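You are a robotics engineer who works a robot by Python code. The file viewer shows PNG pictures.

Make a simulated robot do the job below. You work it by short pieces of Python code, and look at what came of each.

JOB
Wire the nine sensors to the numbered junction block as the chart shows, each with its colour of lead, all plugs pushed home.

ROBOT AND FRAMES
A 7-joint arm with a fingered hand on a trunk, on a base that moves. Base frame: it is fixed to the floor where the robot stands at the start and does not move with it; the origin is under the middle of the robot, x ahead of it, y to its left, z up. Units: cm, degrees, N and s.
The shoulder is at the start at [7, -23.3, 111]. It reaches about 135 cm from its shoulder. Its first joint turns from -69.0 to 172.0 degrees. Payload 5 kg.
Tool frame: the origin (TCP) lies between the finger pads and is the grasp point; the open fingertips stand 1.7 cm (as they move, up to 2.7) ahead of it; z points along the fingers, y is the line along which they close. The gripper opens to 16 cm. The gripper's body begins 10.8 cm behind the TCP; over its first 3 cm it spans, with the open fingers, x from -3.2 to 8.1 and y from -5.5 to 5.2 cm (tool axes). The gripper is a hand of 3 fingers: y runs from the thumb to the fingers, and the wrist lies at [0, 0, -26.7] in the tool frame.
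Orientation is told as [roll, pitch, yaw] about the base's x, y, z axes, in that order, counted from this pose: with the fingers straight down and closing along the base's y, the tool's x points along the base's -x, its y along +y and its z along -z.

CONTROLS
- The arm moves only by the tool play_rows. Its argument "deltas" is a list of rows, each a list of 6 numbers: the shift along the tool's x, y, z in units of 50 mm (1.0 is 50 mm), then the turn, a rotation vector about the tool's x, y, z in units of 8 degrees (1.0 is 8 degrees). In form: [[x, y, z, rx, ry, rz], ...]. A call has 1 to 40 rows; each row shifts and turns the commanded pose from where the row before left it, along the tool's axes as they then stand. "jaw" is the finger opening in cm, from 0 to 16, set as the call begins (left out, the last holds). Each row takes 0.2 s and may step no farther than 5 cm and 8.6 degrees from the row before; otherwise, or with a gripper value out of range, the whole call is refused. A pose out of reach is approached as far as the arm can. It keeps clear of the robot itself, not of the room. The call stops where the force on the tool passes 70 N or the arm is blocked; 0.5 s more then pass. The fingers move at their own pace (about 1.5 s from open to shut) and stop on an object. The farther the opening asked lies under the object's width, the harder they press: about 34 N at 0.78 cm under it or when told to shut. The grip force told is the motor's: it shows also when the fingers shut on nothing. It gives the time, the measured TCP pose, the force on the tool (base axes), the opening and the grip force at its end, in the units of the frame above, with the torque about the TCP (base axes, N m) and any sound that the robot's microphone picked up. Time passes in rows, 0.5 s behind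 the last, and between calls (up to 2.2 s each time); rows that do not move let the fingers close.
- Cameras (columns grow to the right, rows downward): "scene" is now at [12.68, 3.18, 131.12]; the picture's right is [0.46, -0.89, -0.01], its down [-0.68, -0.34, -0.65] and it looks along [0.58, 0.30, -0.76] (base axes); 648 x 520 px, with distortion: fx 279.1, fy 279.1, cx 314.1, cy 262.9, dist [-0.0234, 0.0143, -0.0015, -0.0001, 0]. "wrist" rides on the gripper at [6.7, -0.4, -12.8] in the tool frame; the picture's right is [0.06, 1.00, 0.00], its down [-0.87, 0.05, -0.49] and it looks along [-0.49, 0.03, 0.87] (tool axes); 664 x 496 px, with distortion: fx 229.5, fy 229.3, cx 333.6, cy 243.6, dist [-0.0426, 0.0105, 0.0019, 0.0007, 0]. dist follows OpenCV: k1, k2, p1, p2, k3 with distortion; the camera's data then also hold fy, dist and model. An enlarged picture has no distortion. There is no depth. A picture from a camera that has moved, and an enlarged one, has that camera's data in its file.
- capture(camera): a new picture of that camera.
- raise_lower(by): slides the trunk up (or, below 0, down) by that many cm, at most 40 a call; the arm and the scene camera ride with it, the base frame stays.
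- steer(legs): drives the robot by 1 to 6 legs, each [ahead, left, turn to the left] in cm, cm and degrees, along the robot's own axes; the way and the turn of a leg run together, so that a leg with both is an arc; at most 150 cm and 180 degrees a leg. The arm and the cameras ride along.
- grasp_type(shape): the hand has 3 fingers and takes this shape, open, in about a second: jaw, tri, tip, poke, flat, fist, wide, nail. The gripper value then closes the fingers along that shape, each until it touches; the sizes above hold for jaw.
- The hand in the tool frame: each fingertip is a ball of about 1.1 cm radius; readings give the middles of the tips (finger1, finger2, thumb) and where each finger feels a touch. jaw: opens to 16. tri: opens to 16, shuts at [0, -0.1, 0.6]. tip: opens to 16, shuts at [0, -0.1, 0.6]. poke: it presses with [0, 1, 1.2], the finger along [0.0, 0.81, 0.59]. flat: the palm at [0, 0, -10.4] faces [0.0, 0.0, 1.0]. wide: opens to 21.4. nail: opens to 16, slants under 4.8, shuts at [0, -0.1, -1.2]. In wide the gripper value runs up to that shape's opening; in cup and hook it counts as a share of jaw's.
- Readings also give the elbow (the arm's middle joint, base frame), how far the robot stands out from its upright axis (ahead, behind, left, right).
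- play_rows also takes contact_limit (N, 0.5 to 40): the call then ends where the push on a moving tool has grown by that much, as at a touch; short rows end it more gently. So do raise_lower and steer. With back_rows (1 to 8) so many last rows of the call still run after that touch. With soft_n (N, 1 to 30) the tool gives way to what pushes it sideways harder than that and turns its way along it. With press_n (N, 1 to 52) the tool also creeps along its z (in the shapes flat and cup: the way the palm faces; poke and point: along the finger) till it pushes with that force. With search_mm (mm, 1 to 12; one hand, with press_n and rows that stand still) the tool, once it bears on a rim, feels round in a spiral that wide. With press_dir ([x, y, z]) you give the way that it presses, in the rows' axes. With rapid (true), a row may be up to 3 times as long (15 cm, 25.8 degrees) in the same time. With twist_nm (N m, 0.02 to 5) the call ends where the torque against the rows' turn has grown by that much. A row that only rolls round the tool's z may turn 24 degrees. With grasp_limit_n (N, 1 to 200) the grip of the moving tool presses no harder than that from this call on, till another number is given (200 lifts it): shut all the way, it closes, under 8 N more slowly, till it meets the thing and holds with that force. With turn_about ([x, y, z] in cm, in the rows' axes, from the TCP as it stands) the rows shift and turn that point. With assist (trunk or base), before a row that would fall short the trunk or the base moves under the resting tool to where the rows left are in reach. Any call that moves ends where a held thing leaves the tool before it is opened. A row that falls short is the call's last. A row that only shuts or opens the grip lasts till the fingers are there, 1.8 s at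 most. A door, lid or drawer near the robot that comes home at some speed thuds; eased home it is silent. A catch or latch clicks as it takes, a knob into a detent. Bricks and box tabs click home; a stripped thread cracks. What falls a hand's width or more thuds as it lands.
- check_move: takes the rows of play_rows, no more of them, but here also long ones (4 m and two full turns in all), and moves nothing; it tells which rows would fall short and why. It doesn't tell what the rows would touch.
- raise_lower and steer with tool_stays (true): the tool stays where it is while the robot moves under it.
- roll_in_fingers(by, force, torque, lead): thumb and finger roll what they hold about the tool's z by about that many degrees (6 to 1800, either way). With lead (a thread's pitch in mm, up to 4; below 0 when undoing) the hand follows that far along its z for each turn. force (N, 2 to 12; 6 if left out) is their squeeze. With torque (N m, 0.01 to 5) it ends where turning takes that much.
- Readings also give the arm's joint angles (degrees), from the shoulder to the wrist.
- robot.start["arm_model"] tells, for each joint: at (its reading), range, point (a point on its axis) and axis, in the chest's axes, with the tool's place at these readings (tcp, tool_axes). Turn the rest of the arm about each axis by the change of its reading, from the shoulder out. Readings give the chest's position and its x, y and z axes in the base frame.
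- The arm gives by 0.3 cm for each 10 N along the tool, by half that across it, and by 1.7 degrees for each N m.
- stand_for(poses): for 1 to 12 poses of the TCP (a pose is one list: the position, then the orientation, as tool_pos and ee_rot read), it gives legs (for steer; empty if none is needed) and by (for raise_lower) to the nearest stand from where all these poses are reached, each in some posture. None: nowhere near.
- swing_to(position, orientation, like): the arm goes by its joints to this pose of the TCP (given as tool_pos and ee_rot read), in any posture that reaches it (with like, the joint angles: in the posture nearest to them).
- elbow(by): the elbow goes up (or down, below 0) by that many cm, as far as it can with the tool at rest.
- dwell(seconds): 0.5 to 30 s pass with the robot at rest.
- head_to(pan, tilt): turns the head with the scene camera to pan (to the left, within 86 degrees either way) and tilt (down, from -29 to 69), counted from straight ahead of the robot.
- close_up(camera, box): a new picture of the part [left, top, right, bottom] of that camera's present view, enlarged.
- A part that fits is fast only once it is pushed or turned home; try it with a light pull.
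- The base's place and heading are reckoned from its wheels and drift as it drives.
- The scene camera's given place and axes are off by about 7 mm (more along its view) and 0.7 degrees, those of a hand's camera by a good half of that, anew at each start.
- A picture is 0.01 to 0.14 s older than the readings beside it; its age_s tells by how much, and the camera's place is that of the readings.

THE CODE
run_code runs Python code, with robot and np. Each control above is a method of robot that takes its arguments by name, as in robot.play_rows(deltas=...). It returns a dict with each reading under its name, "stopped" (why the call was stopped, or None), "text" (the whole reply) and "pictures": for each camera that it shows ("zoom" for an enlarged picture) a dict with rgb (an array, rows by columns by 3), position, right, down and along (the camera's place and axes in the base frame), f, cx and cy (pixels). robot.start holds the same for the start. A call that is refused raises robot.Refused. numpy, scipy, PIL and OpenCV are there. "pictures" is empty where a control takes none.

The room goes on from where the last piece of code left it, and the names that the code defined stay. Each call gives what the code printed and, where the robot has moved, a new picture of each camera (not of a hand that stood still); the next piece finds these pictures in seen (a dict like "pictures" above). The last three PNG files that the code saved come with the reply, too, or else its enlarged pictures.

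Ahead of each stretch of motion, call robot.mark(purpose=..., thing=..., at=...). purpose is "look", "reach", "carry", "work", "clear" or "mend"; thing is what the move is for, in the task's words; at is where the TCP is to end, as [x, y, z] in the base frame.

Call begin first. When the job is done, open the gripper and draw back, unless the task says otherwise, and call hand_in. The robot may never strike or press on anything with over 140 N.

Request:
begin()

```text
The code runs in /workdir/runs/start0.
time: 0.0
tool_pos: [57.14, -48.56, 117.49]
ee_rot: [0.1, 0.2, 0.0]
ft_force: [0.5, -0.3, -0.6]
torque: [-0.01, -0.03, -0.01]
opening: 16.0
grip_force: 0.0
shape: jaw
fingertips: [[1.57, 9.0, 0.7], [-1.53, 8.97, 0.7], [-0.05, -9.17, 0.52]]
joint angles: [-2.9, 142.1, 14.0, 111.0, -72.7, 50.3, 37.5]
elbow: [12.88, -57.12, 155.81]
trunk travel left (down, up): [-50.0, 44.0]
robot x, y, heading: [0.12, 0.05, 0.1]
stands out: [63.4, 28.0, 28.0, 67.6]
chest position: [0.2, -0.55, 110.93]
chest axes: [[1.0, 0.0, -0.0024], [0.0, 1.0, 0.0047], [0.0024, -0.0047, 1.0]]
head pan, tilt: [27.2, 49.3]
at 0 s; pictures: scene, wrist
```

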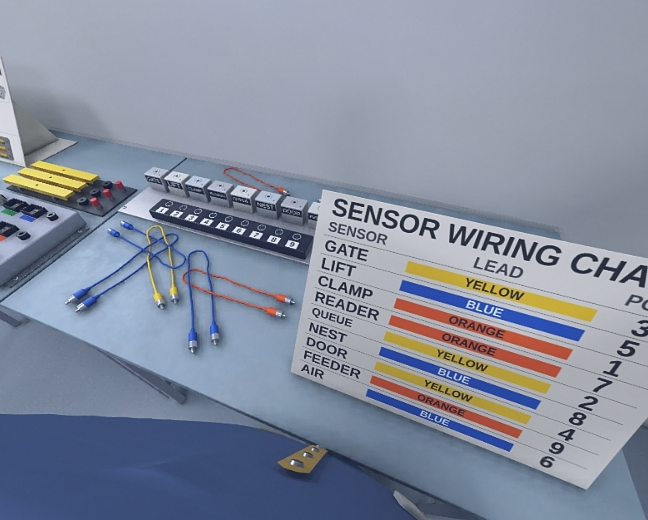

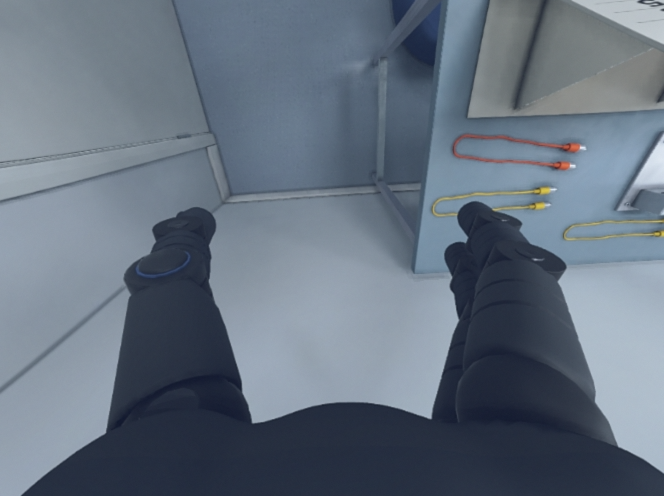

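```python
import json
from PIL import Image
s=robot.start
for k,v in s.items():
    if k=='pictures':
        for c,p in v.items():
            print(c,{kk:(vv if kk!='rgb' else vv.shape) for kk,vv in p.items()})
    else: print(k,v)
def save(p,name):
    Image.fromarray(np.asarray(p['rgb']).astype(np.uint8)).save(name)
r=robot.close_up(camera='scene',box=[120,150,340,320]); save(r['pictures']['zoom'],'a.png')
print({kk:(vv if kk!='rgb' else vv.shape) for kk,vv in r['pictures']['zoom'].items()})
r=robot.close_up(camera='scene',box=[280,170,648,500]); save(r['pictures']['zoom'],'b.png')
r=robot.close_up(camera='wrist',box=[400,90,664,290]); save(r['pictures']['zoom'],'c.png')
```

```text
stopped None
text time: 0.0
tool_pos: [57.14, -48.56, 117.49]
ee_rot: [0.1, 0.2, 0.0]
ft_force: [0.5, -0.3, -0.6]
torque: [-0.01, -0.03, -0.01]
opening: 16.0
grip_force: 0.0
shape: jaw
fingertips: [[1.57, 9.0, 0.7], [-1.53, 8.97, 0.7], [-0.05, -9.17, 0.52]]
joint angles: [-2.9, 142.1, 14.0, 111.0, -72.7, 50.3, 37.5]
elbow: [12.88, -57.12, 155.81]
trunk travel left (down, up): [-50.0, 44.0]
robot x, y, heading: [0.12, 0.05, 0.1]
stands out: [63.4, 28.0, 28.0, 67.6]
chest position: [0.2, -0.55, 110.93]
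chest axes: [[1.0, 0.0, -0.0024], [0.0, 1.0, 0.0047], [0.0024, -0.0047, 1.0]]
head pan, tilt: [27.2, 49.3]
time 0.0
tool_pos [57.14, -48.56, 117.49]
ee_rot [0.1, 0.2, 0.0]
ft_force [0.5, -0.3, -0.6]
torque [-0.01, -0.03, -0.01]
opening 16.0
grip_force 0.0
shape jaw
fingertips [[1.57, 9.0, 0.7], [-1.53, 8.97, 0.7], [-0.05, -9.17, 0.52]]
joint angles [-2.9, 142.1, 14.0, 111.0, -72.7, 50.3, 37.5]
elbow [12.88, -57.12, 155.81]
trunk travel left (down, up) [-50.0, 44.0]
robot x, y, heading [0.12, 0.05, 0.1]
stands out [63.4, 28.0, 28.0, 67.6]
chest position [0.2, -0.55, 110.93]
chest axes [[1.0, 0.0, -0.0024], [0.0, 1.0, 0.0047], [0.0024, -0.0047, 1.0]]
head pan, tilt [27.2, 49.3]
scene {'position': array([ 12.68,   3.18, 131.12]), 'right': array([ 0.4575, -0.8892, -0.0053]), 'down': array([-0.6761, -0.344 , -0.6516]), 'along': array([ 0.5776,  0.3017, -0.7585]), 'f': 279.1, 'cx': 314.1, 'cy': 262.9, 'fy': 279.1, 'dist': array([-0.0234,  0.0143, -0.0015, -0.0001,  0.    ]), 'model': 'radial', 'age_s': 0.033, 'rgb': (520, 648, 3)}
wrist {'position': array([ 50.48, -49.02, 130.2 ]), 'right': array([-6.260e-02,  9.981e-01,  9.000e-04]), 'down': array([0.8697, 0.054 , 0.4906]), 'along': array([ 0.4896,  0.0315, -0.8714]), 'f': 229.5, 'cx': 333.6, 'cy': 243.6, 'fy': 229.3, 'dist': array([-0.0426,  0.0105,  0.0019,  0.0007,  0.    ]), 'model': 'radial', 'age_s': 0.037, 'rgb': (496, 664, 3)}
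arm_model {'at': [-2.85, 142.14, 13.96, 111.03, -72.7, 50.29, 37.45], 'range': [[-66.0, 170.0], [-23.0, 147.0], [-147.0, 147.0], [2.0, 144.0], [-84.0, 84.0], [-115.0, 115.0], [-172.0, 172.0]], 'point': [[6.74, -14.01, 0.14], [6.74, -22.8, 0.18], [7.37, -33.08, 13.51], [12.52, -56.34, 45.01], [52.06, -41.39, 39.87], [56.49, -47.19, 33.92], [56.51, -47.24, 28.42]], 'axis': [[0.0, -1.0, 0.0047], [-0.9989, 0.0002, 0.0474], [0.0374, -0.6101, 0.7915], [-0.2126, 0.769, 0.6028], [0.3854, -0.5009, 0.7749], [0.7941, 0.6078, -0.002], [0.0039, -0.0083, -1.0]], 'slides': [False, False, False, False, False, False, False], 'tcp': [56.59, -47.41, 7.25], 'tool_axes': [[-1.0, 0.0003, -0.0039], [0.0004, 1.0, -0.0083], [0.0039, -0.0083, -1.0]]}
{'position': array([ 12.68,   3.18, 131.12]), 'right': array([ 0.4575, -0.8892, -0.0053]), 'down': array([-0.6761, -0.344 , -0.6516]), 'along': array([ 0.5776,  0.3017, -0.7585]), 'f': 815.3, 'cx': 572.0, 'cy': 341.1, 'age_s': 0.033, 'rgb': (520, 648, 3)}
at 0 s; pictures: a.png, b.png, c.png
```

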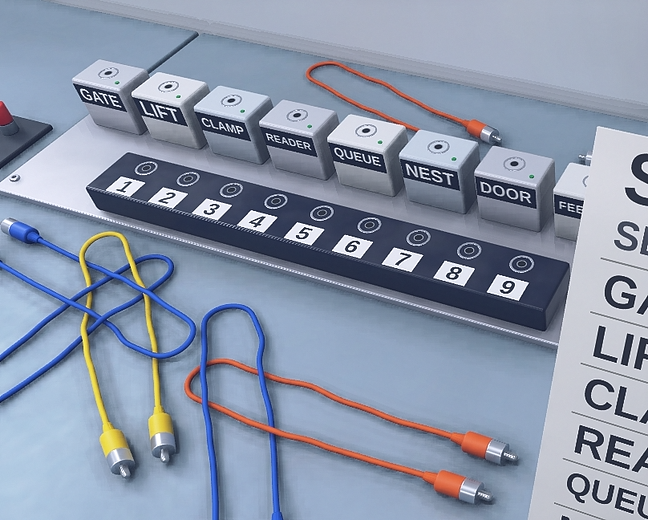

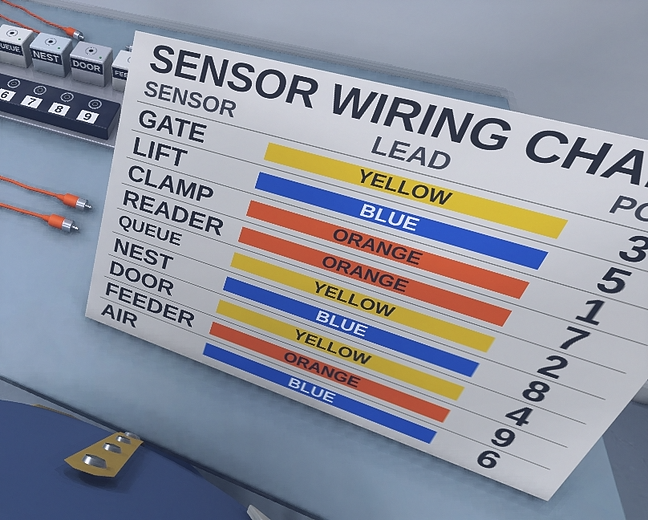

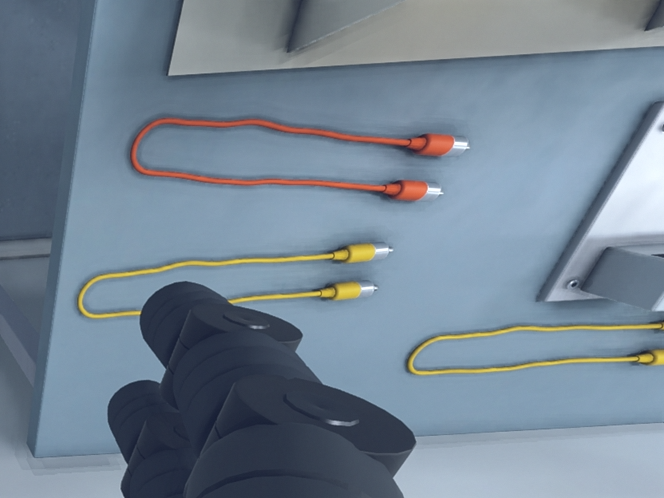

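```python
import cv2
from scipy.spatial.transform import Rotation as Rot
np.set_printoptions(precision=2,suppress=True,linewidth=150)
def Kd(p):
    K=np.array([[p['f'],0,p['cx']],[0,p.get('fy',p['f']),p['cy']],[0,0,1.]])
    d=np.array(p.get('dist',np.zeros(5)),float)
    return K,d
def Rc(p): return np.array([p['right'],p['down'],p['along']],float).T
def ray(p,uv):
    K,d=Kd(p)
    x=cv2.undistortPointsIter(np.array([[uv]],float),K,d,None,None,(3,50,1e-9))[0,0]
    v=Rc(p)@np.array([x[0],x[1],1.]); return np.array(p['position'],float),v/np.linalg.norm(v)
def onz(p,uv,z):
    o,v=ray(p,uv); return o+v*(z-o[2])/v[2]
def proj(p,P):
    P=np.atleast_2d(np.array(P,float)); K,d=Kd(p)
    c=(P-np.array(p['position']))@Rc(p)
    x=c[:,0]/c[:,2]; y=c[:,1]/c[:,2]; r2=x*x+y*y
    k=1+d[0]*r2+d[1]*r2*r2+d[4]*r2**3
    xd=x*k+2*d[2]*x*y+d[3]*(r2+2*x*x); yd=y*k+d[2]*(r2+2*y*y)+2*d[3]*x*y
    uv=np.stack([K[0,0]*xd+K[0,2],K[1,1]*yd+K[1,2]],1)
    uv[c[:,2]<=0]=-1e4
    return uv
def tri(obs):
    A=np.zeros((3,3));b=np.zeros(3);rs=[ray(p,uv) for p,uv in obs]
    for o,v in rs:
        M=np.eye(3)-np.outer(v,v);A+=M;b+=M@o
    X=np.linalg.solve(A,b)
    return X,[round(float(np.linalg.norm(np.cross(X-o,v))),3) for o,v in rs]
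def zoom(cam,box,name=None):
    p=robot.close_up(camera=cam,box=[float(b) for b in box])['pictures']['zoom']
    if name: save(p,name)
    return p
S0=s['pictures']['scene'];W0=s['pictures']['wrist']
z1=zoom('scene',[440,170,648,340],'a.png')
z2=zoom('wrist',[380,0,664,210],'b.png')
z3=zoom('scene',[0,130,260,420],'c.png')
print(tri([(S0,(562,231)),(W0,(414,273))]))
```

```text
(array([ 82.97, -27.16,  85.34]), [0.3, 0.3])
at 0 s; pictures: a.png, b.png, c.png
```

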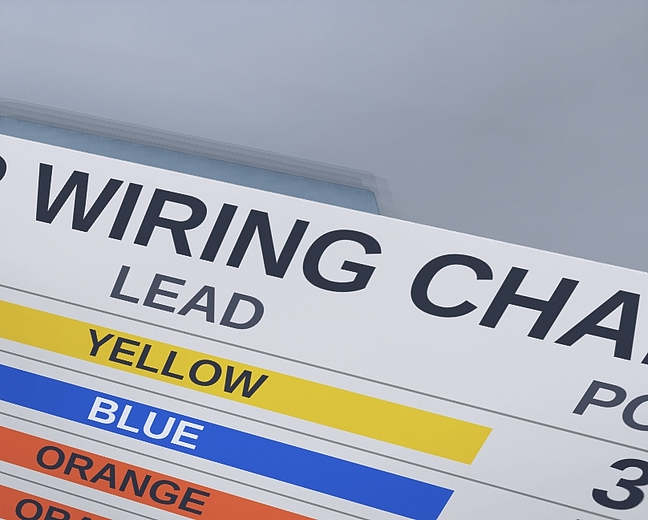

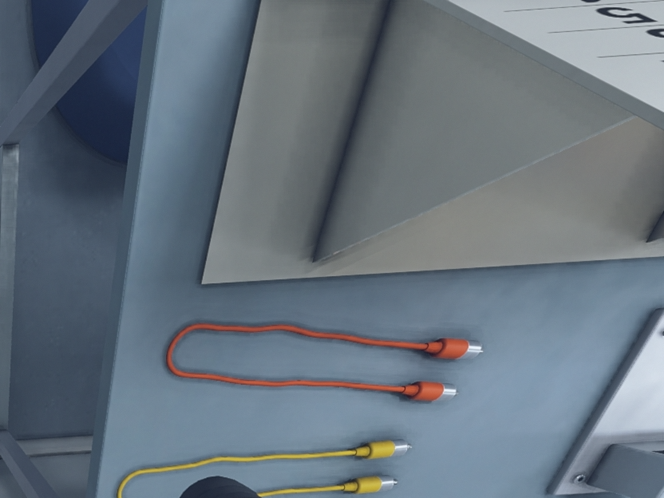

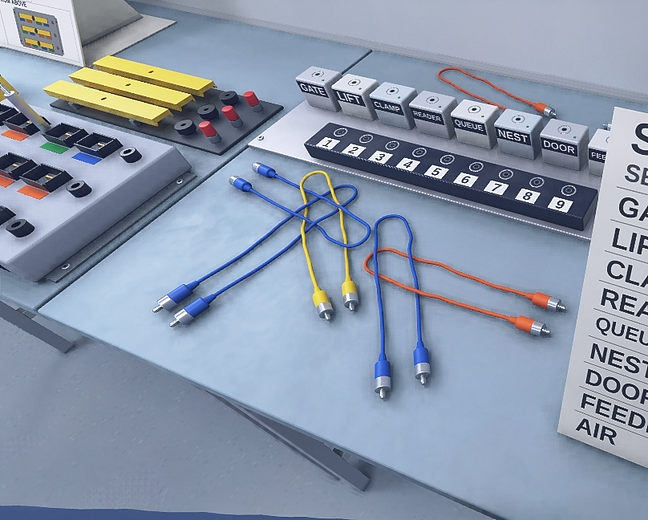

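```python
from PIL import ImageDraw
def ortho(p,z,xr,yr,res=0.1,grid=5):
    # image up = +x, image left = +y
    xs=np.arange(xr[1],xr[0],-res); ys=np.arange(yr[1],yr[0],-res)
    X,Y=np.meshgrid(xs,ys,indexing='ij')
    uv=proj(p,np.stack([X.ravel(),Y.ravel(),np.full(X.size,z)],1)).reshape(*X.shape,2).astype(np.float32)
    im=cv2.remap(np.ascontiguousarray(p['rgb']).astype(np.uint8),uv[...,0],uv[...,1],cv2.INTER_CUBIC)
    return im
def gridim(im,xr,yr,res,grid):
    I=Image.fromarray(im).convert('RGB'); D=ImageDraw.Draw(I,'RGBA')
    for x in np.arange(np.ceil(xr[0]/grid)*grid,xr[1],grid):
        v=(xr[1]-x)/res; D.line([(0,v),(I.width,v)],fill=(255,255,255,60)); D.text((2,v-11),'%g'%x,fill=(255,0,0,255))
    for y in np.arange(np.ceil(yr[0]/grid)*grid,yr[1],grid):
        u=(yr[1]-y)/res; D.line([(u,0),(u,I.height)],fill=(255,255,255,60)); D.text((u+2,2),'%g'%y,fill=(255,0,0,255))
    return I
xr=(20,95);yr=(-40,70)
gridim(ortho(S0,85.3,xr,yr),xr,yr,0.1,5).save('a.png')
gridim(ortho(W0,85.3,xr,yr),xr,yr,0.1,5).save('b.png')
```

```text
at 0 s; pictures: a.png, b.png
```

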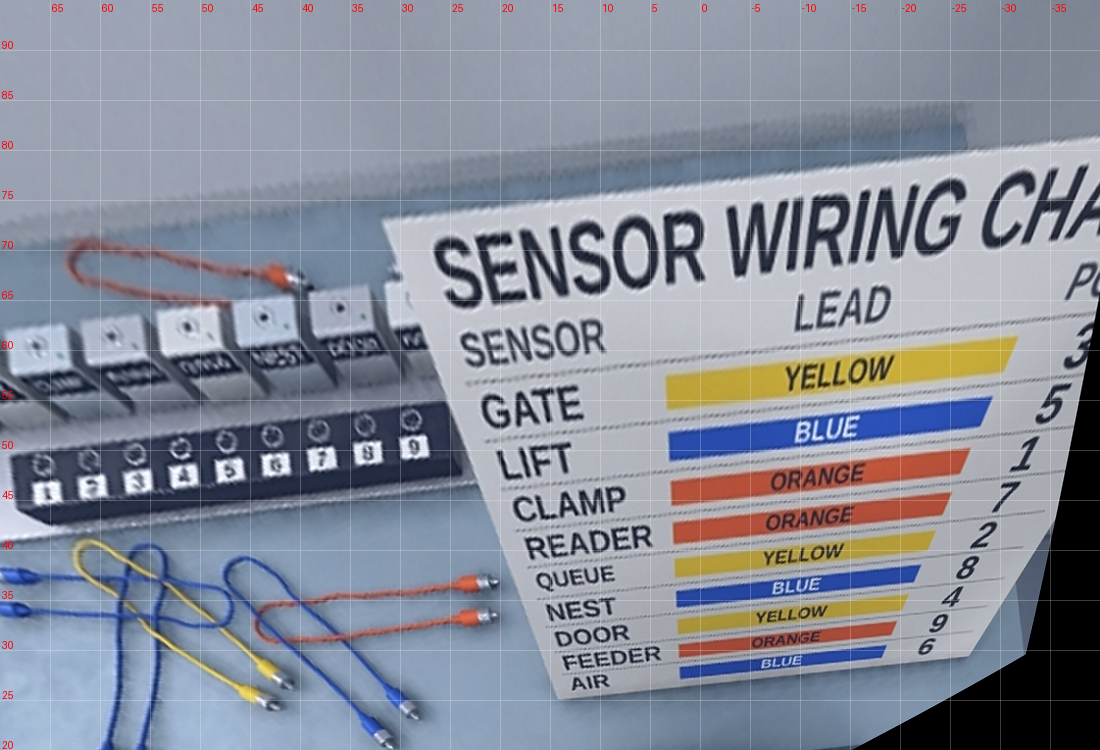

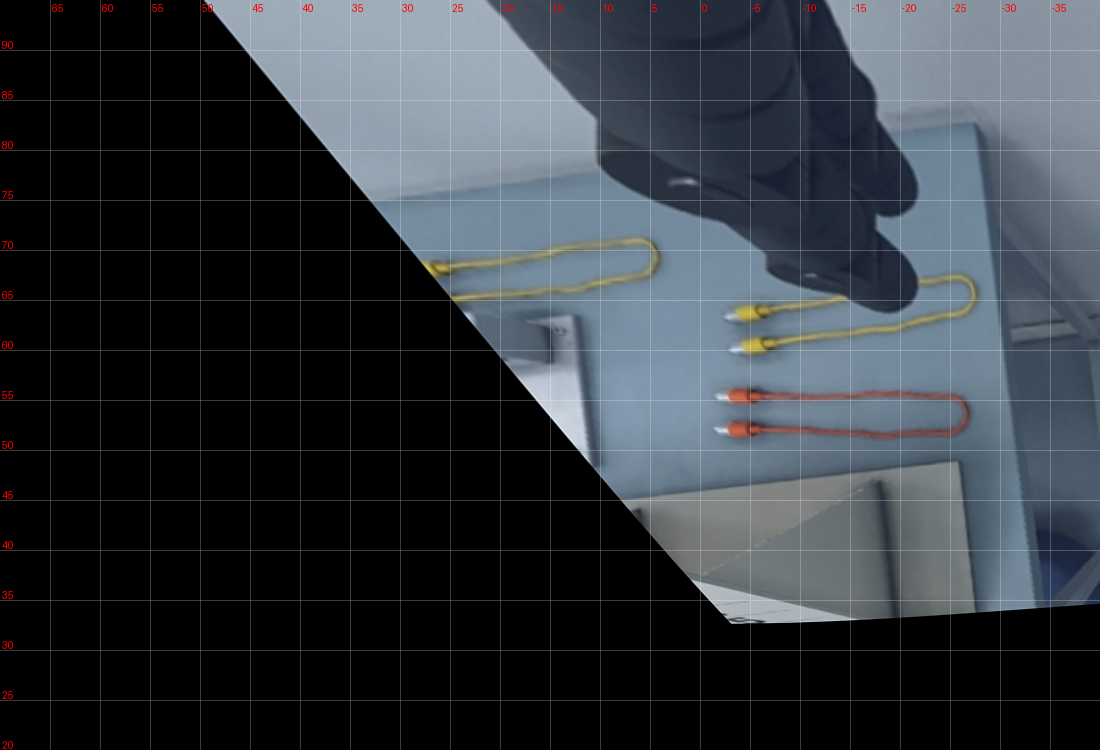

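```python
for n,uv in dict(fl=(16,305),f2=(215,400),f3=(450,510),backseam=(186,158),chartBL=(291,372),chartBR=(585,488)).items(): print(n,onz(S0,uv,85.3))
print('foot',onz(S0,(185,402),0),onz(S0,(20,326),0))
o,v=ray(S0,(323,190)); print('chartTL ray',[o+v*(z-o[2])/v[2] for z in (105,110,113,116)])
print('foot wrist',onz(W0,(380,62),0),onz(W0,(380,183),0))
zoom('scene',[100,210,208,297],'a.png');zoom('scene',[160,270,300,370],'b.png');zoom('scene',[225,170,333,257],'c.png')
```

```text
fl [11.66 67.96 85.3 ]
f2 [16.02 22.25 85.3 ]
f3 [ 19.36 -11.98  85.3 ]
backseam [68.51 78.78 85.3 ]
chartBL [25.06 14.04 85.3 ]
chartBR [ 29.5  -26.72  85.3 ]
foot [15.51 68.91  0.  ] [  3.42 172.76   0.  ]
chartTL ray [array([ 46.81,  19.3 , 105.  ]), array([ 40.28,  16.22, 110.  ]), array([ 36.36,  14.36, 113.  ]), array([ 32.44,  12.51, 116.  ])]
foot wrist [ 26.62 -29.11   0.  ] [ 82.4  -20.43   0.  ]
at 0 s; pictures: a.png, b.png, c.png
```

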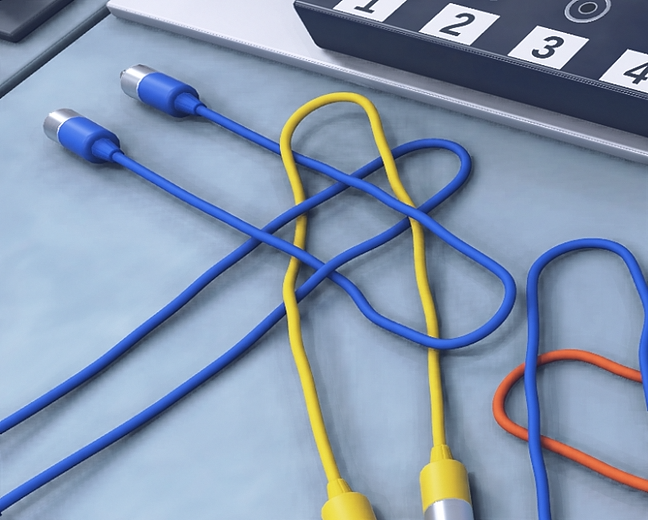

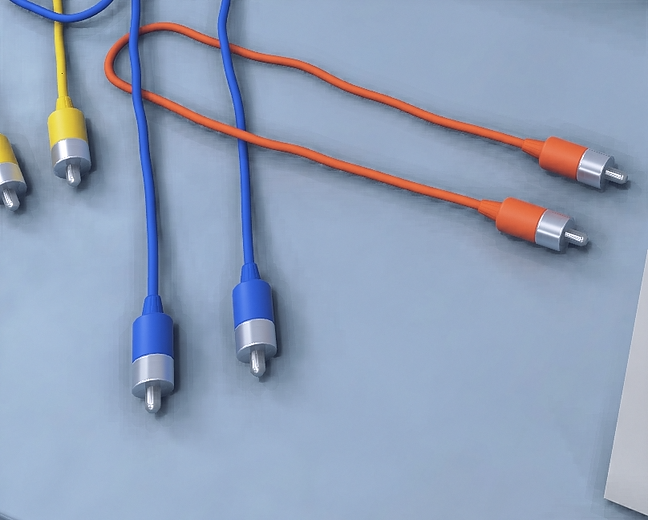

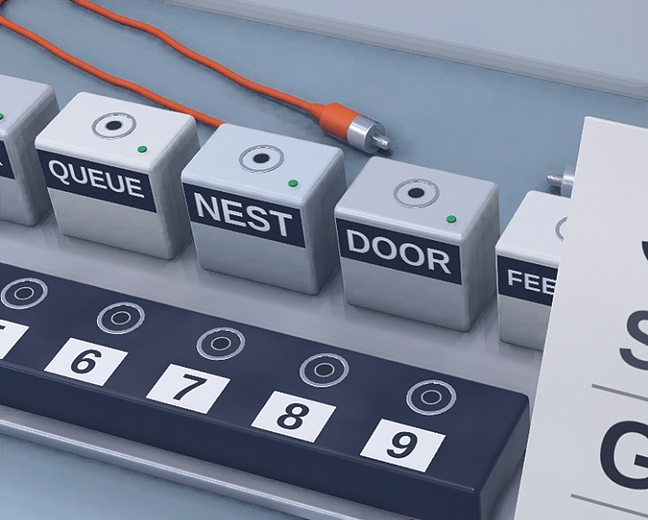

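```python
am=s['arm_model']
Q0=np.array(am['at']);QR=np.array(am['range']);PT=np.array(am['point']);AX=np.array(am['axis']);AX=AX/np.linalg.norm(AX,axis=1)[:,None]
TCP0=np.array(am['tcp']);TA0=np.array(am['tool_axes']).T
U_,_,V_=np.linalg.svd(TA0);TA0=U_@V_
def rod(a,t):
    K=np.array([[0,-a[2],a[1]],[a[2],0,-a[0]],[-a[1],a[0],0]]);return np.eye(3)+np.sin(t)*K+(1-np.cos(t))*K@K
def fk(q):
    R=np.eye(3);t=np.zeros(3);pts=[];axs=[]
    for i in range(7):
        pts.append(R@PT[i]+t);axs.append(R@AX[i])
        Ri=rod(AX[i],np.radians(q[i]-Q0[i]));ti=PT[i]-Ri@PT[i]
        t=R@ti+t;R=R@Ri
    return R@TCP0+t,R@TA0,np.array(pts),np.array(axs)
RB=np.diag([-1.,1,-1])
def rpy2R(e): return Rot.from_euler('xyz',e,degrees=True).as_matrix()@RB
def R2rpy(R): return Rot.from_matrix(R@RB).as_euler('xyz',degrees=True)
def jac(q):
    p,R,pts,axs=fk(q)
    return p,R,pts,np.vstack([np.cross(axs,p-pts).T/30.,axs.T])
QM=QR.mean(1);QH=(QR[:,1]-QR[:,0])/2
def ik(p,R,q0,it=60,null=0.1):
    q=np.array(q0,float)
    for k in range(it):
        pp,RR,pts,J=jac(q)
        e=np.r_[(p-pp)/30.,Rot.from_matrix(R@RR.T).as_rotvec()]
        Ji=J.T@np.linalg.inv(J@J.T+1e-4*np.eye(6))
        dq=Ji@e
        if k<it-6:
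            x=(q-QM)/QH; g=-x**5/np.radians(QH)
            dq+=null*(np.eye(7)-Ji@J)@g*5
        m=np.abs(dq).max()
        if m>0.3: dq*=0.3/m
        q=np.clip(q+np.degrees(dq),QR[:,0],QR[:,1])
    pp,RR,pts,_=fk(q)
    return q,np.linalg.norm(p-pp)+30*np.linalg.norm(Rot.from_matrix(R@RR.T).as_rotvec()),pts
CP=np.array(s['chest position']);CA=np.array(s['chest axes']).T
p,R,pts,_=fk(s['joint angles']);print(CA@p+CP, CA.T@p+CP,R2rpy(CA@R),R2rpy(CA.T@R))
# check wrist camera pose vs tool
Rt=rpy2R(s['ee_rot']);print(Rt.T@(W0['position']-np.array(s['tool_pos'])),Rt.T@Rc(W0))
def toolR(lean_az,tilt,cam_up):
    # hand leans toward azimuth lean_az (deg) by tilt from vertical
    l=np.array([np.cos(np.radians(lean_az)),np.sin(np.radians(lean_az)),0]);t=np.radians(tilt);up=np.array([0,0,1.])
    z=-(np.sin(t)*l+np.cos(t)*up); x=(-np.cos(t)*l+np.sin(t)*up)*(1 if cam_up else -1)
    return np.array([x,np.cross(z,x),z]).T
print(toolR(180,0,False))
```

```text
[ 56.84 -47.98 117.8 ] [ 56.8  -47.91 118.52] [-0.15 -0.08 -0.06] [-0.69 -0.35 -0.06]
[  6.7   -0.44 -12.69] [[ 0.06 -0.87 -0.49]
 [ 1.    0.05  0.03]
 [ 0.   -0.49  0.87]]
[[-1.  0. -0.]
 [ 0.  1. -0.]
 [-0. -0. -1.]]
at 0 s; pictures: none, as the robot has not moved
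```

```python
PSI=7.0
def Rz(d): return rod([0,0,1.],np.radians(d))
plugs0=dict(blueA=([18,58,86],175),blueB=([35.5,69,86],90),yelF=([26.5,44,86],-125),blueC=([23.5,31,86],-138),orF=([35,22.5,86],-88),orB=([66,42,86],-100),yelB=([67,27,86],95),yelR=([62,-5,86],97),orR=([53.5,-4,86],90))
socks0=dict(gate=[54,71,91],queue=[57,46,91],air=[60,20,91],p1=[46.5,61,88.5],p9=[50.5,27,88.5])
rng=np.random.default_rng(0)
seeds=[np.array(q,float) for q in ([30,110,14,100,-40,50,0],[30,110,14,100,40,-50,0],[60,60,14,100,40,50,100],[60,60,14,100,-40,-50,-100])]
def best_ik(p,R,base,h,yaw=PSI):
    Rb=Rz(yaw);pc=Rb.T@(np.array(p)-np.array([base[0],base[1],110.9+h]));Rcx=Rb.T@R
    out=[]
    for q0 in seeds:
        q,e,pts=ik(pc,Rcx,q0,it=35)
        if e<0.3: out.append((np.min(QH-np.abs(q-QM)),q,pts))
    return max(out,key=lambda a:a[0]) if out else (-1,None,None)
import time;t0=time.time()
for base,h in (((-16,40),10),((-16,40),25),((-25,45),15)):
    print('base',base,h)
    for n,(p,az) in plugs0.items():
        o=[best_ik(p,toolR(az+180,45,cu),base,h) for cu in (True,False)]
        print('  ',n,[(round(a[0]),None if a[1] is None else a[1].round(0).tolist()) for a in o])
    for n,p in socks0.items():
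        print('  ',n,[[round(best_ik(np.array(p)+[0,0,2],toolR(az+PSI,45,cu),base,h)[0]) for az in (90,135,180,225,270)] for cu in (False,True)])
print(time.time()-t0)
```

```text
base (-16, 40) 10
   blueA [(-1, None), (25, [92.0, 16.0, -102.0, 119.0, -57.0, 36.0, -59.0])]
   blueB [(-1, None), (18, [69.0, 27.0, -79.0, 126.0, -55.0, -21.0, 1.0])]
   yelF [(-1, None), (-1, None)]
   blueC [(-1, None), (-1, None)]
   orF [(6, [122.0, -0.0, -141.0, 132.0, -72.0, 18.0, 25.0]), (-1, None)]
   orB [(-1, None), (-1, None)]
   yelB [(1, [-65.0, 132.0, 36.0, 96.0, -12.0, 39.0, 156.0]), (26, [78.0, 56.0, -82.0, 93.0, -58.0, 28.0, -46.0])]
   yelR [(13, [-53.0, 118.0, 19.0, 85.0, -27.0, 60.0, 128.0]), (15, [-51.0, 121.0, 12.0, 86.0, -16.0, 61.0, -46.0])]
   orR [(15, [56.0, 82.0, -60.0, 96.0, -69.0, 37.0, 115.0]), (31, [-35.0, 107.0, 9.0, 100.0, -33.0, 48.0, -50.0])]
   gate [[-1, -1, 3, 28, 32], [-1, -1, 13, 28, -1]]
   queue [[-1, -1, 5, 17, 29], [3, 10, 15, 14, 2]]
   air [[-1, -1, 10, 21, 22], [-1, 3, 10, 2, 14]]
   p1 [[-1, -1, -1, 13, 27], [-1, -1, 13, 13, -1]]
   p9 [[-1, -1, -1, 8, 26], [2, 4, -1, 3, 15]]
base (-16, 40) 25
   blueA [(-1, None), (27, [82.0, 13.0, -110.0, 111.0, -57.0, 28.0, -69.0])]
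   blueB [(-1, None), (27, [45.0, 25.0, -69.0, 117.0, -56.0, -29.0, -22.0])]
   yelF [(-1, None), (-1, None)]
   blueC [(-1, None), (-1, None)]
   orF [(1, [104.0, -2.0, -146.0, 123.0, -74.0, 7.0, 27.0]), (-1, None)]
   orB [(-1, None), (-1, None)]
   yelB [(-1, None), (27, [64.0, 52.0, -76.0, 85.0, -57.0, 23.0, -56.0])]
   yelR [(21, [75.0, 67.0, -96.0, 72.0, -63.0, 45.0, 98.0]), (22, [76.0, 67.0, -99.0, 73.0, -62.0, 46.0, -81.0])]
   orR [(26, [49.0, 78.0, -68.0, 90.0, -58.0, 35.0, 110.0]), (26, [48.0, 78.0, -67.0, 90.0, -58.0, 35.0, -70.0])]
   gate [[-1, -1, 14, 31, 32], [-1, -1, 11, 15, -1]]
   queue [[-1, -1, 20, 23, 29], [3, 8, 16, -1, -1]]
   air [[0, 3, 16, 27, 27], [0, 2, 16, -1, 1]]
   p1 [[-1, -1, 10, 20, 31], [-1, -1, 9, 8, -1]]
   p9 [[-1, 0, 8, 15, 29], [1, 0, 8, -1, 1]]
base (-25, 45) 15
   blueA [(-1, None), (26, [94.0, 19.0, -111.0, 111.0, -58.0, 40.0, -73.0])]
   blueB [(-1, None), (27, [62.0, 32.0, -73.0, 117.0, -55.0, -14.0, -14.0])]
   yelF [(-1, None), (-1, None)]
   blueC [(-1, None), (-1, None)]
   orF [(0, [116.0, 6.0, -147.0, 122.0, -75.0, 11.0, 12.0]), (-1, None)]
   orB [(-1, None), (-1, None)]
   yelB [(-1, None), (26, [82.0, 50.0, -92.0, 73.0, -58.0, 37.0, -57.0])]
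   yelR [(-1, None), (21, [97.0, 56.0, -126.0, 55.0, -63.0, 65.0, -86.0])]
   orR [(9, [-57.0, 115.0, 18.0, 83.0, -19.0, 57.0, 133.0]), (18, [84.0, 73.0, -97.0, 77.0, -66.0, 45.0, -75.0])]
   gate [[-1, -1, 13, 28, 32], [-1, 0, 16, 16, -1]]
   queue [[-1, -1, 17, 28, 28], [0, 9, 19, 5, -1]]
   air [[-1, 3, 23, 30, 23], [-1, 7, 23, 2, 4]]
   p1 [[-1, -1, 10, 22, 30], [-1, 5, 16, 13, -1]]
   p9 [[-1, -1, 12, 22, 24], [-1, 2, 12, 0, 7]]
27.056848287582397
at 0 s; pictures: none, as the robot has not moved
```

```python
KX=[np.array([[0,-a[2],a[1]],[a[2],0,-a[0]],[-a[1],a[0],0]]) for a in AX]
def fkb(q):
    n=len(q);R=np.tile(np.eye(3),(n,1,1));t=np.zeros((n,3));pts=np.zeros((n,7,3));axs=np.zeros((n,7,3))
    for i in range(7):
        pts[:,i]=R@PT[i]+t;axs[:,i]=R@AX[i]
        a=np.radians(q[:,i]-Q0[i])[:,None,None]
        Ri=np.eye(3)+np.sin(a)*KX[i]+(1-np.cos(a))*(KX[i]@KX[i]);ti=PT[i]-Ri@PT[i]
        t=(R@ti[:,:,None])[:,:,0]+t;R=R@Ri
    return R@TCP0+t,R@TA0,pts,axs
def ikb(P,RR,q,it=40,null=0.5):
    q=q.copy()
    for k in range(it):
        p,R,pts,axs=fkb(q)
        J=np.concatenate([np.cross(axs,p[:,None]-pts)/30.,axs],2).transpose(0,2,1)
        e=np.concatenate([(P-p)/30.,Rot.from_matrix(RR@R.transpose(0,2,1)).as_rotvec()],1)
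        JT=J.transpose(0,2,1);Ji=JT@np.linalg.inv(J@JT+1e-3*np.eye(6))
        dq=(Ji@e[:,:,None])[:,:,0]
        if k<it-6:
            x=(q-QM)/QH;g=-x**7/np.radians(QH)
            dq+=null*((np.eye(7)-Ji@J)@g[:,:,None])[:,:,0]
        m=np.abs(dq).max(1,keepdims=True);dq*=np.minimum(1,0.4/np.maximum(m,1e-9))
        q=np.clip(q+np.degrees(dq),QR[:,0],QR[:,1])
    p,R,pts,axs=fkb(q)
    return q,np.linalg.norm(P-p,axis=1)+30*np.linalg.norm(Rot.from_matrix(RR@R.transpose(0,2,1)).as_rotvec(),axis=1),pts
SE=np.array([[a,b,c,100,d,0,e] for (a,b,c) in ((0,120,10),(70,50,-70),(130,30,-110)) for d in (-40,) for e in (-100,100)],float)
def margins(poses,stand):
    x,y,yaw,h=stand;Rb=Rz(yaw)
    P=np.array([Rb.T@(np.array(p)-[x,y,110.9+h]) for p,R in poses]);RR=np.array([Rb.T@R for p,R in poses])
    n=len(SE);q,e,pts=ikb(np.repeat(P,n,0),np.repeat(RR,n,0),np.tile(SE,(len(P),1)))
    m=np.where(e<0.3,(QH-np.abs(q-QM))[:,:6].min(1),-e).reshape(-1,n);i=m.argmax(1)
    return m.max(1),q.reshape(-1,n,7)[np.arange(len(P)),i],pts.reshape(-1,n,7,3)[np.arange(len(P)),i]
poses=[(p,toolR(az+180,45,cu)) for cu in (True,False) for p,az in plugs0.values()]
poses+=[(np.array(p)+[0,0,2],toolR(180+PSI,45,cu)) for cu in (False,True) for p in socks0.values()]
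t0=time.time();res=[]
for x in (-20,-35):
  for y in (30,50,70):
    for yaw in (7,35,60):
      for h in (0,20,40):
        m,q,_=margins(poses,(x,y,yaw,h))
        res.append((min(m[:9].min(),m[18:23].min()),min(m[9:18].min(),m[23:].min()),(x,y,yaw,h),m.round(0)))
print(time.time()-t0)
for key in (0,1):
    for a in sorted(res,key=lambda a:-a[key])[:8]: print(round(a[0]),round(a[1]),a[2],a[3].astype(int))
    print()
```

```text
10.213979005813599
3 -4 (-20, 30, 60, 40) [32 26 14 15  6  3 51  9 10 32 26 14 16  6 -4 53  9 10 18 19 17 10 13 17 20 17 10 13]
0 -3 (-20, 50, 35, 40) [28 25 12 11  0  2 59 45 44 30 25 12 11  0  1 60 45 51 25 19 24 18 17 25 19 24 20 -3]
-1 -2 (-35, 50, 60, 0) [12 -1 12 12  8  7 30 18 20 12  9 12 12 -2  8 30 20 20 16 12  8  2  5 16 12  7  2  5]
-1 -4 (-20, 70, 7, 20) [18 15  3  0 -1 -1 25  0  4 18 15  3  0 -4 -1 29  2  1 17 15 28  6 15 17 15 28  6 15]
-6 -6 (-20, 30, 35, 40) [30 36 13 15  2 -6 53 60 53 35 35 13 15  1 -6 57 60 53 22 28 21 18 16 22 28 21 17 17]
-7 -7 (-35, 50, 60, 20) [20 16 18 20 16 -1 36 -7 19 20 16 18 19  0 -1 41 -7 19 20 16 21  8 14 20 16 19  8 14]
-7 -7 (-20, 50, 35, 20) [13  8  9  5  0 -7 51 45 36 13  8  9  5  0 -7 50 45 37  9  5 11  3  0  9  5 11  3  0]
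-7 -6 (-35, 30, 60, 0) [22 16  7 15  8 -7 36 26 16 22 17  6 15  7 -6 36 26 13 10 17 16 10  4  9 17 16 10  4]

-1 -2 (-35, 50, 60, 0) [12 -1 12 12  8  7 30 18 20 12  9 12 12 -2  8 30 20 20 16 12  8  2  5 16 12  7  2  5]
0 -3 (-20, 50, 35, 40) [28 25 12 11  0  2 59 45 44 30 25 12 11  0  1 60 45 51 25 19 24 18 17 25 19 24 20 -3]
-1 -4 (-20, 70, 7, 20) [18 15  3  0 -1 -1 25  0  4 18 15  3  0 -4 -1 29  2  1 17 15 28  6 15 17 15 28  6 15]
3 -4 (-20, 30, 60, 40) [32 26 14 15  6  3 51  9 10 32 26 14 16  6 -4 53  9 10 18 19 17 10 13 17 20 17 10 13]
-7 -6 (-35, 30, 60, 0) [22 16  7 15  8 -7 36 26 16 22 17  6 15  7 -6 36 26 13 10 17 16 10  4  9 17 16 10  4]
-6 -6 (-20, 30, 35, 40) [30 36 13 15  2 -6 53 60 53 35 35 13 15  1 -6 57 60 53 22 28 21 18 16 22 28 21 17 17]
-7 -7 (-35, 50, 60, 20) [20 16 18 20 16 -1 36 -7 19 20 16 18 19  0 -1 41 -7 19 20 16 21  8 14 20 16 19  8 14]
-7 -7 (-20, 50, 35, 20) [13  8  9  5  0 -7 51 45 36 13  8  9  5  0 -7 50 45 37  9  5 11  3  0  9  5 11  3  0]
at 0 s; pictures: none, as the robot has not moved
```

```python
poses=[(p,toolR(az+180,45,True)) for p,az in plugs0.values()]
poses+=[(np.array(p)+[0,0,2],toolR(180+PSI,45,False)) for p in socks0.values()]
t0=time.time();res=[]
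for x in (-15,-25,-35):
  for y in (45,55,65,75,90):
    for yaw in (7,20,35,50):
      for h in (10,25,40):
        m,q,_=margins(poses,(x,y,yaw,h))
        res.append((m.min(),(x,y,yaw,h),m.round(0)))
print(time.time()-t0,list(plugs0))
for a in sorted(res,key=lambda a:-a[0])[:14]: print(round(a[0]),a[1],a[2].astype(int))
print()
for a in sorted(res,key=lambda a:-np.delete(a[2],[7,8]).min())[:10]: print(round(a[0]),a[1],a[2].astype(int))
```

```text
23.56390905380249 ['blueA', 'blueB', 'yelF', 'blueC', 'orF', 'orB', 'yelB', 'yelR', 'orR']
5 (-35, 55, 50, 10) [ 6 13 14 16 12  5 43 17 34 18 15 18  5 13]
3 (-25, 45, 50, 40) [31 27 11 10  3  3 57 11  4 27 20 26 18 18]
0 (-25, 55, 35, 40) [26 27 10  9  0  3 51 30 49 29 23 31 21 22]
0 (-15, 45, 35, 40) [28 23 14 13  0  1 57 54 44 19 16 18 14 12]
0 (-15, 55, 35, 40) [24 19 12 10  0  3 60 44 34 22 14 22 14 15]
0 (-25, 45, 35, 40) [27 31 11 11  0  1 50 47 52 29 25 27 26 19]
0 (-25, 55, 20, 40) [23 33  7  9  0  0 45 24 40 36 28 33 26 24]
0 (-15, 45, 20, 40) [26 29 11 13  0  0 51 43 59 22 22 21 21 15]
0 (-15, 55, 20, 40) [25 24 10 11  0  1 49 34 55 25 18 24 19 16]
-1 (-15, 65, 7, 40) [21 27  6  7 -1  2 39 14 31 26 22 31 19 22]
-1 (-15, 55, 7, 40) [23 29  8  9 -1  0 42 27 40 29 23 27 23 19]
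-1 (-35, 45, 20, 40) [23 47  5  8  1 13 37 -1 40 41 42 43 40 33]
-1 (-15, 55, 7, 25) [22 17 10  8 -1  0 35 19 25 16 13 17 11  7]
-1 (-15, 45, 20, 25) [22 16 13 13 -1 -1 44 26 50 12 11 10 10  2]

5 (-35, 55, 50, 10) [ 6 13 14 16 12  5 43 17 34 18 15 18  5 13]
-56 (-25, 75, 50, 40) [ 27  26   5  21  20   4  17 -56 -41  17  25  32  15  23]
-3 (-15, 45, 50, 40) [24 19 13 13  3  4 52 -3 10 10 13 18 14  9]
-47 (-15, 65, 50, 40) [ 18  17   9  17   3   3  32 -47 -26  12  14  24   8   9]
-65 (-15, 90, 35, 40) [ 25  25   3  16  27   4  35 -62 -65  12  25  36  13  26]
3 (-25, 45, 50, 40) [31 27 11 10  3  3 57 11  4 27 20 26 18 18]
-41 (-25, 65, 50, 40) [ 26  24   7  11   4   3  40 -40 -41  19  21  39  14  28]
-52 (-35, 65, 50, 40) [ 28  33   5   6   4   3  33 -52 -37  29  31  43  21  36]
-24 (-35, 75, 50, 10) [ 16  16  16  20  19  15  30 -24  -6  11  19  16   3  14]
-26 (-15, 55, 50, 40) [ 20  17  11  13   2   4  43 -26   2  14  12  24  10  10]
at 0 s; pictures: none, as the robot has not moved
```

```python
for t in (35,45):
    poses=[(p,toolR(az+180,t,True)) for p,az in plugs0.values()]
    poses+=[(np.array(p)+[0,0,2],toolR(180+PSI+20,90-t,False)) for p in socks0.values()]
    for st in ((-25,45,30,35),(-30,50,40,20),(-25,80,25,25)):
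        m,q,pts=margins(poses,st);print(t,st)
        for n,a,b,c in zip(list(plugs0)+list(socks0),m,q,pts): print('   ',n,round(a),b.round(0),(Rz(st[2])@c[3]+[st[0],st[1],111+st[3]]).round(0))
```

```text
35 (-25, 45, 30, 35)
    blueA 25 [  74.   44. -109.  115.  -59.   11.  103.] [ 46.  18. 133.]
    blueB 29 [ 35.  50. -59. 115. -51. -26. 155.] [ 33.   5. 116.]
    yelF 13 [  90.   31. -133.  113.  -71.   13.   51.] [ 48.  31. 144.]
    blueC 11 [  87.   50. -131.  120.  -73.    7.   54.] [ 46.  12. 142.]
    orF 3 [  93.   45. -144.  121.  -78.  -16.   15.] [ 47.  16. 146.]
    orB 5 [  90.   23. -141.   64.  -79.   16.  -12.] [ 48.  38. 143.]
    yelB 44 [ 67.  74. -97.  79. -40.  29. 125.] [ 34.  -8. 138.]
    yelR 38 [  63.   83. -104.   61.  -46.   51.  100.] [ 27. -15. 141.]
    orR 53 [ 33.  94. -82.  81. -25.  43. 119.] [ 21. -20. 147.]
    gate 30 [ 28.  41. -59. 114.  16. -67. -35.] [ 29.  10. 108.]
    queue 23 [  56.   72. -102.  121.   15.  -51.   -6.] [ 33.  -8. 134.]
    air 29 [ 13.  93. -68. 115.  21. -24.  -5.] [ 22. -19. 146.]
    p1 21 [  61.   52. -117.  123.   43.  -69.  -21.] [ 41.   8. 127.]
    p9 20 [  43.   88. -105.  124.   33.  -34.  -16.] [ 23. -18. 141.]
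35 (-30, 50, 40, 20)
    blueA 16 [  86.   66. -106.  128.  -66.   21.  106.] [ 42.  15. 129.]
    blueB 16 [ 46.  74. -62. 128. -49. -14. 170.] [ 35.   6. 120.]
    yelF 6 [ 111.   52. -141.  125.  -77.   19.   48.] [ 44.  27. 142.]
    blueC 13 [-48. 126.   4. 131. -59.  18.  50.] [ 40.  20. 151.]
    orF 12 [-48. 129.  -2. 132. -65.  -8.   7.] [ 40.  22. 152.]
    orB 0 [ 106.   42. -147.   75.  -83.   16.  -17.] [ 45.  37. 140.]
    yelB 32 [ 11.  91. -33.  79. -52.  37. 121.] [ 28.  -4. 131.]
    yelR 40 [ 18.  99. -66.  57. -44.  66. 100.] [ 26.  -6. 137.]
    orR 38 [ 51. 109. -95.  77. -36.  54. 114.] [ 16. -12. 141.]
    gate 19 [ 36.  62. -45. 125. -48. -66.  30.] [ 35.  12. 110.]
    queue 14 [  77.   97. -107.  130.   -8.  -43.   10.] [ 23.  -8. 131.]
    air 26 [ 23. 115. -82. 118.  23. -15.  10.] [ 18.  -8. 151.]
    p1 8 [ 30.  78. -59. 136. -14. -68.  13.] [ 32.   1. 119.]
    p9 14 [ 16. 113. -83. 130.  34. -27.   0.] [ 20.  -7. 149.]
35 (-25, 80, 25, 25)
    blueA 11 [-55. 122.   7. 131. -42.  19.  82.] [ 35.  31. 151.]
    blueB 16 [ -5.  85. -22. 128. -41.  -1. 145.] [ 17.  13. 130.]
    yelF 6 [-60. 132.   8. 128. -61.   4.  30.] [ 39.  39. 152.]
    blueC 20 [-44. 119. -12. 124. -61.   4.  22.] [ 31.  26. 153.]
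    orF 22 [-37. 116. -18. 122. -61. -25. -25.] [ 28.  23. 153.]
    orB 3 [ 102.   49. -142.   79.  -81.    0.  -27.] [ 43.  42. 141.]
    yelB 19 [  84.   75. -116.   49.  -65.   54.   89.] [ 29.  21. 133.]
    yelR -11 [  40.   69. -109.    2.   -3.  103.  123.] [ 25.  22. 118.]
    orR 14 [  63.   77. -133.   21.  -27.   92.  102.] [ 25.  18. 127.]
    gate 13 [ -5.  74. -21. 131. -12. -46.  -7.] [ 15.  14. 120.]
    queue 24 [ 22. 103. -71. 120.  15. -16.  -1.] [ 12.  11. 146.]
    air 39 [ 30. 108. -88.  96.  23.  12.   4.] [  8.  10. 148.]
    p1 9 [ 11.  94. -64. 135.  23. -38. -15.] [ 16.  12. 137.]
    p9 34 [ 21. 110. -90. 110.  34.   2.  -1.] [  9.  11. 151.]
45 (-25, 45, 30, 35)
    blueA 26 [  72.   44. -109.  110.  -58.   23.   98.] [ 46.  18. 132.]
    blueB 28 [ 31.  54. -61. 116. -35. -20. 146.] [ 31.   1. 117.]
    yelF 9 [  90.   24. -138.  106.  -72.   24.   48.] [ 48.  37. 144.]
    blueC 11 [  88.   43. -135.  114.  -73.   18.   52.] [ 47.  18. 142.]
    orF 0 [  91.   36. -147.  117.  -81.   -9.   20.] [ 48.  25. 144.]
    orB -2 [  86.   15. -147.   53.  -84.   22.  -17.] [ 46.  45. 139.]
    yelB 50 [ 62.  74. -97.  75. -31.  40. 126.] [ 33.  -9. 137.]
    yelR 41 [  59.   81. -106.   54.  -38.   66.  102.] [ 29. -14. 139.]
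    orR 55 [ 31.  92. -86.  75. -12.  55. 125.] [ 21. -20. 145.]
    gate 32 [ 66.  45. -92. 112. -44. -61.  44.] [ 44.  16. 129.]
    queue 23 [ 32.  71. -61. 121. -22. -50.  10.] [ 30. -10. 129.]
    air 28 [  64.   94. -106.  116.   -3.  -24.    2.] [ 20. -20. 146.]
    p1 20 [  67.   53. -104.  124.  -28.  -67.   36.] [ 42.   8. 131.]
    p9 19 [  6.  90. -58. 125.   8. -37.  -2.] [ 22. -19. 144.]
45 (-30, 50, 40, 20)
    blueA 21 [  86.   66. -109.  123.  -63.   31.  101.] [ 42.  15. 128.]
    blueB 16 [ 39.  78. -62. 128. -31. -11. 161.] [ 33.   2. 121.]
    yelF 2 [ 109.   44. -145.  120.  -77.   28.   45.] [ 45.  34. 142.]
    blueC 10 [-56. 131.   8. 126. -61.  27.  48.] [ 42.  26. 149.]
    orF 8 [-58. 136.   4. 130. -70.  -4.  14.] [ 43.  31. 150.]
    orB -10 [ 102.   35. -147.   68.  -84.   19.  -19.] [ 45.  44. 138.]
    yelB 44 [ 23.  92. -50.  77. -40.  48. 125.] [ 28.  -4. 131.]
    yelR 35 [ 16.  96. -69.  51. -31.  80. 109.] [ 26.  -6. 134.]
    orR 40 [  58.  107. -104.   72.  -29.   65.  115.] [ 16. -13. 138.]
    gate 21 [ 82.  64. -95. 123. -61. -51.  60.] [ 43.  17. 127.]
    queue 16 [  86.   95. -105.  128.  -35.  -38.   27.] [ 25.  -7. 131.]
    air 27 [  92.  118. -108.  117.  -30.  -14.    2.] [  5. -17. 129.]
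    p1 9 [ 54.  74. -70. 135. -62. -58.  56.] [ 36.   7. 121.]
    p9 14 [ 100.  122. -118.  130.  -31.  -26.    3.] [  2. -18. 125.]
45 (-25, 80, 25, 25)
    blueA 10 [  87.   75. -120.  124.  -74.   26.   74.] [ 29.  21. 134.]
    blueB 18 [  65.   90. -102.  126.  -23.    8.  140.] [ 17.  12. 134.]
    yelF -1 [-66. 138.  11. 124. -65.  11.  31.] [ 43.  46. 150.]
    blueC 10 [-56. 126.  -5. 120. -63.  11.  24.] [ 36.  33. 151.]
    orF 11 [-55. 124.  -8. 122. -66. -26. -11.] [ 35.  31. 151.]
    orB 0 [  99.   41. -147.   75.  -84.    2.  -25.] [ 45.  48. 140.]
    yelB 23 [  82.   71. -124.   41.  -60.   73.   87.] [ 32.  24. 131.]
    yelR -14 [  43.   80. -105.   25.    2.   98.  128.] [ 22.  16. 126.]
    orR -4 [  38.   82. -103.   26.    2.   96.  129.] [ 20.  15. 127.]
    gate 14 [ 40.  80. -62. 130. -33. -44.  18.] [ 23.  17. 128.]
    queue 24 [  85.  103. -112.  120.  -20.  -17.    0.] [  5.   8. 136.]
    air 38 [ 40. 109. -86.  98.   1.  13.   0.] [  5.   9. 148.]
    p1 9 [  67.   94. -105.  135.   -9.  -39.    4.] [ 14.  11. 136.]
    p9 32 [ 25. 112. -85. 112.  15.   2.   1.] [  7.  11. 153.]
at 0 s; pictures: none, as the robot has not moved
```

```python
robot.mark(purpose='look',thing='floor beside the table',at=list(s['tool_pos']))
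r=robot.head_to(pan=86,tilt=45);print(r['text']);print(r['pictures'].keys())
```

```text
time: 1.7
tool_pos: [57.16, -48.58, 117.48]
ee_rot: [0.1, 0.2, 0.0]
ft_force: [-0.5, 0.8, 0.4]
torque: [0.0, 0.05, 0.01]
opening: 16.0
grip_force: 0.1
shape: jaw
fingertips: [[1.57, 9.0, 0.7], [-1.53, 8.97, 0.7], [-0.05, -9.17, 0.52]]
joint angles: [-2.9, 142.1, 13.9, 111.0, -72.7, 50.3, 37.4]
elbow: [12.88, -57.12, 155.81]
trunk travel left (down, up): [-50.0, 44.0]
robot x, y, heading: [0.12, 0.05, 0.1]
stands out: [63.4, 28.0, 28.0, 67.6]
chest position: [0.2, -0.55, 110.93]
chest axes: [[1.0, 0.0, -0.0024], [0.0, 1.0, 0.0047], [0.0024, -0.0047, 1.0]]
head pan, tilt: [85.9, 45.1]
dict_keys([])
at 2 s; pictures: scene, wrist
```

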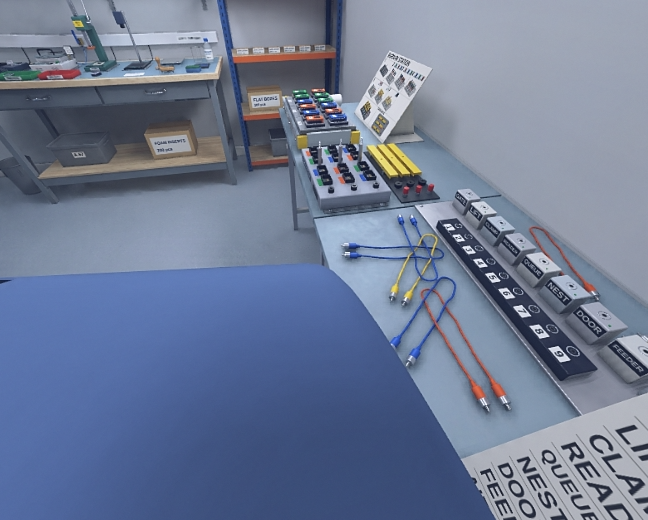

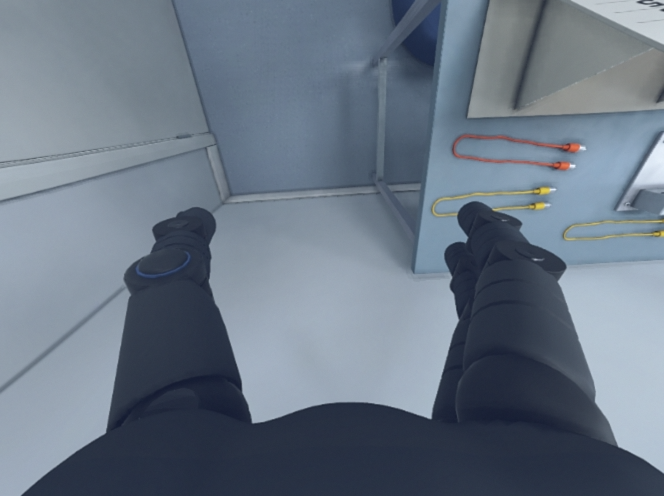

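```python
PICS={}
PICS['s1']=seen['scene'];PICS['s1z']=zoom('scene',[420,170,648,400])
def brief(r):
    print({k:r[k] for k in ('time','stopped','tool_pos','ee_rot','ft_force','opening','grip_force','joint angles','robot x, y, heading') if k in r})
robot.mark(purpose='reach',thing='stand in front of the junction block',at=[43,18,147])
r=robot.raise_lower(by=28);brief(r)
r=robot.steer(legs=[[-19.6,46.9,22]]);brief(r)
r=robot.head_to(pan=-24,tilt=47);print(r['text']);LAST=r
```

```text
{'time': 5.7, 'stopped': None, 'tool_pos': [57.11, -48.64, 145.27], 'ee_rot': [0.1, 0.2, 0.0], 'ft_force': [0.2, -0.6, -0.1], 'opening': 16.0, 'grip_force': 0.0, 'joint angles': [-2.8, 142.3, 14.0, 111.0, -72.8, 50.6, 37.4], 'robot x, y, heading': [0.12, 0.05, 0.1]}
{'time': 8.8, 'stopped': None, 'tool_pos': [43.24, 18.42, 145.29], 'ee_rot': [0.1, 0.2, 22.3], 'ft_force': [0.2, 0.2, -0.1], 'opening': 16.01, 'grip_force': 0.1, 'joint angles': [-2.8, 142.2, 13.9, 110.8, -72.8, 50.5, 37.2], 'robot x, y, heading': [-28.56, 41.95, 22.4]}
time: 11.1
tool_pos: [43.12, 18.53, 145.29]
ee_rot: [0.0, 0.1, 22.3]
ft_force: [-1.0, 0.4, 0.1]
torque: [0.02, -0.05, -0.02]
opening: 16.01
grip_force: 0.0
shape: jaw
fingertips: [[1.5, 9.01, 0.59], [-1.55, 9.01, 0.63], [-0.05, -9.17, 0.52]]
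joint angles: [-2.8, 142.3, 14.0, 110.9, -72.8, 50.6, 37.4]
elbow: [5.08, -6.23, 183.62]
trunk travel left (down, up): [-77.8, 16.2]
robot x, y, heading: [-28.53, 41.91, 22.3]
stands out: [63.5, 28.0, 28.0, 67.6]
chest position: [-27.65, 41.1, 138.7]
chest axes: [[0.9243, 0.3817, -0.0024], [-0.3817, 0.9243, 0.0048], [0.004, -0.0035, 1.0]]
head pan, tilt: [-24.1, 47.1]
at 11 s; pictures: scene, wrist, 013_zoom.png
```

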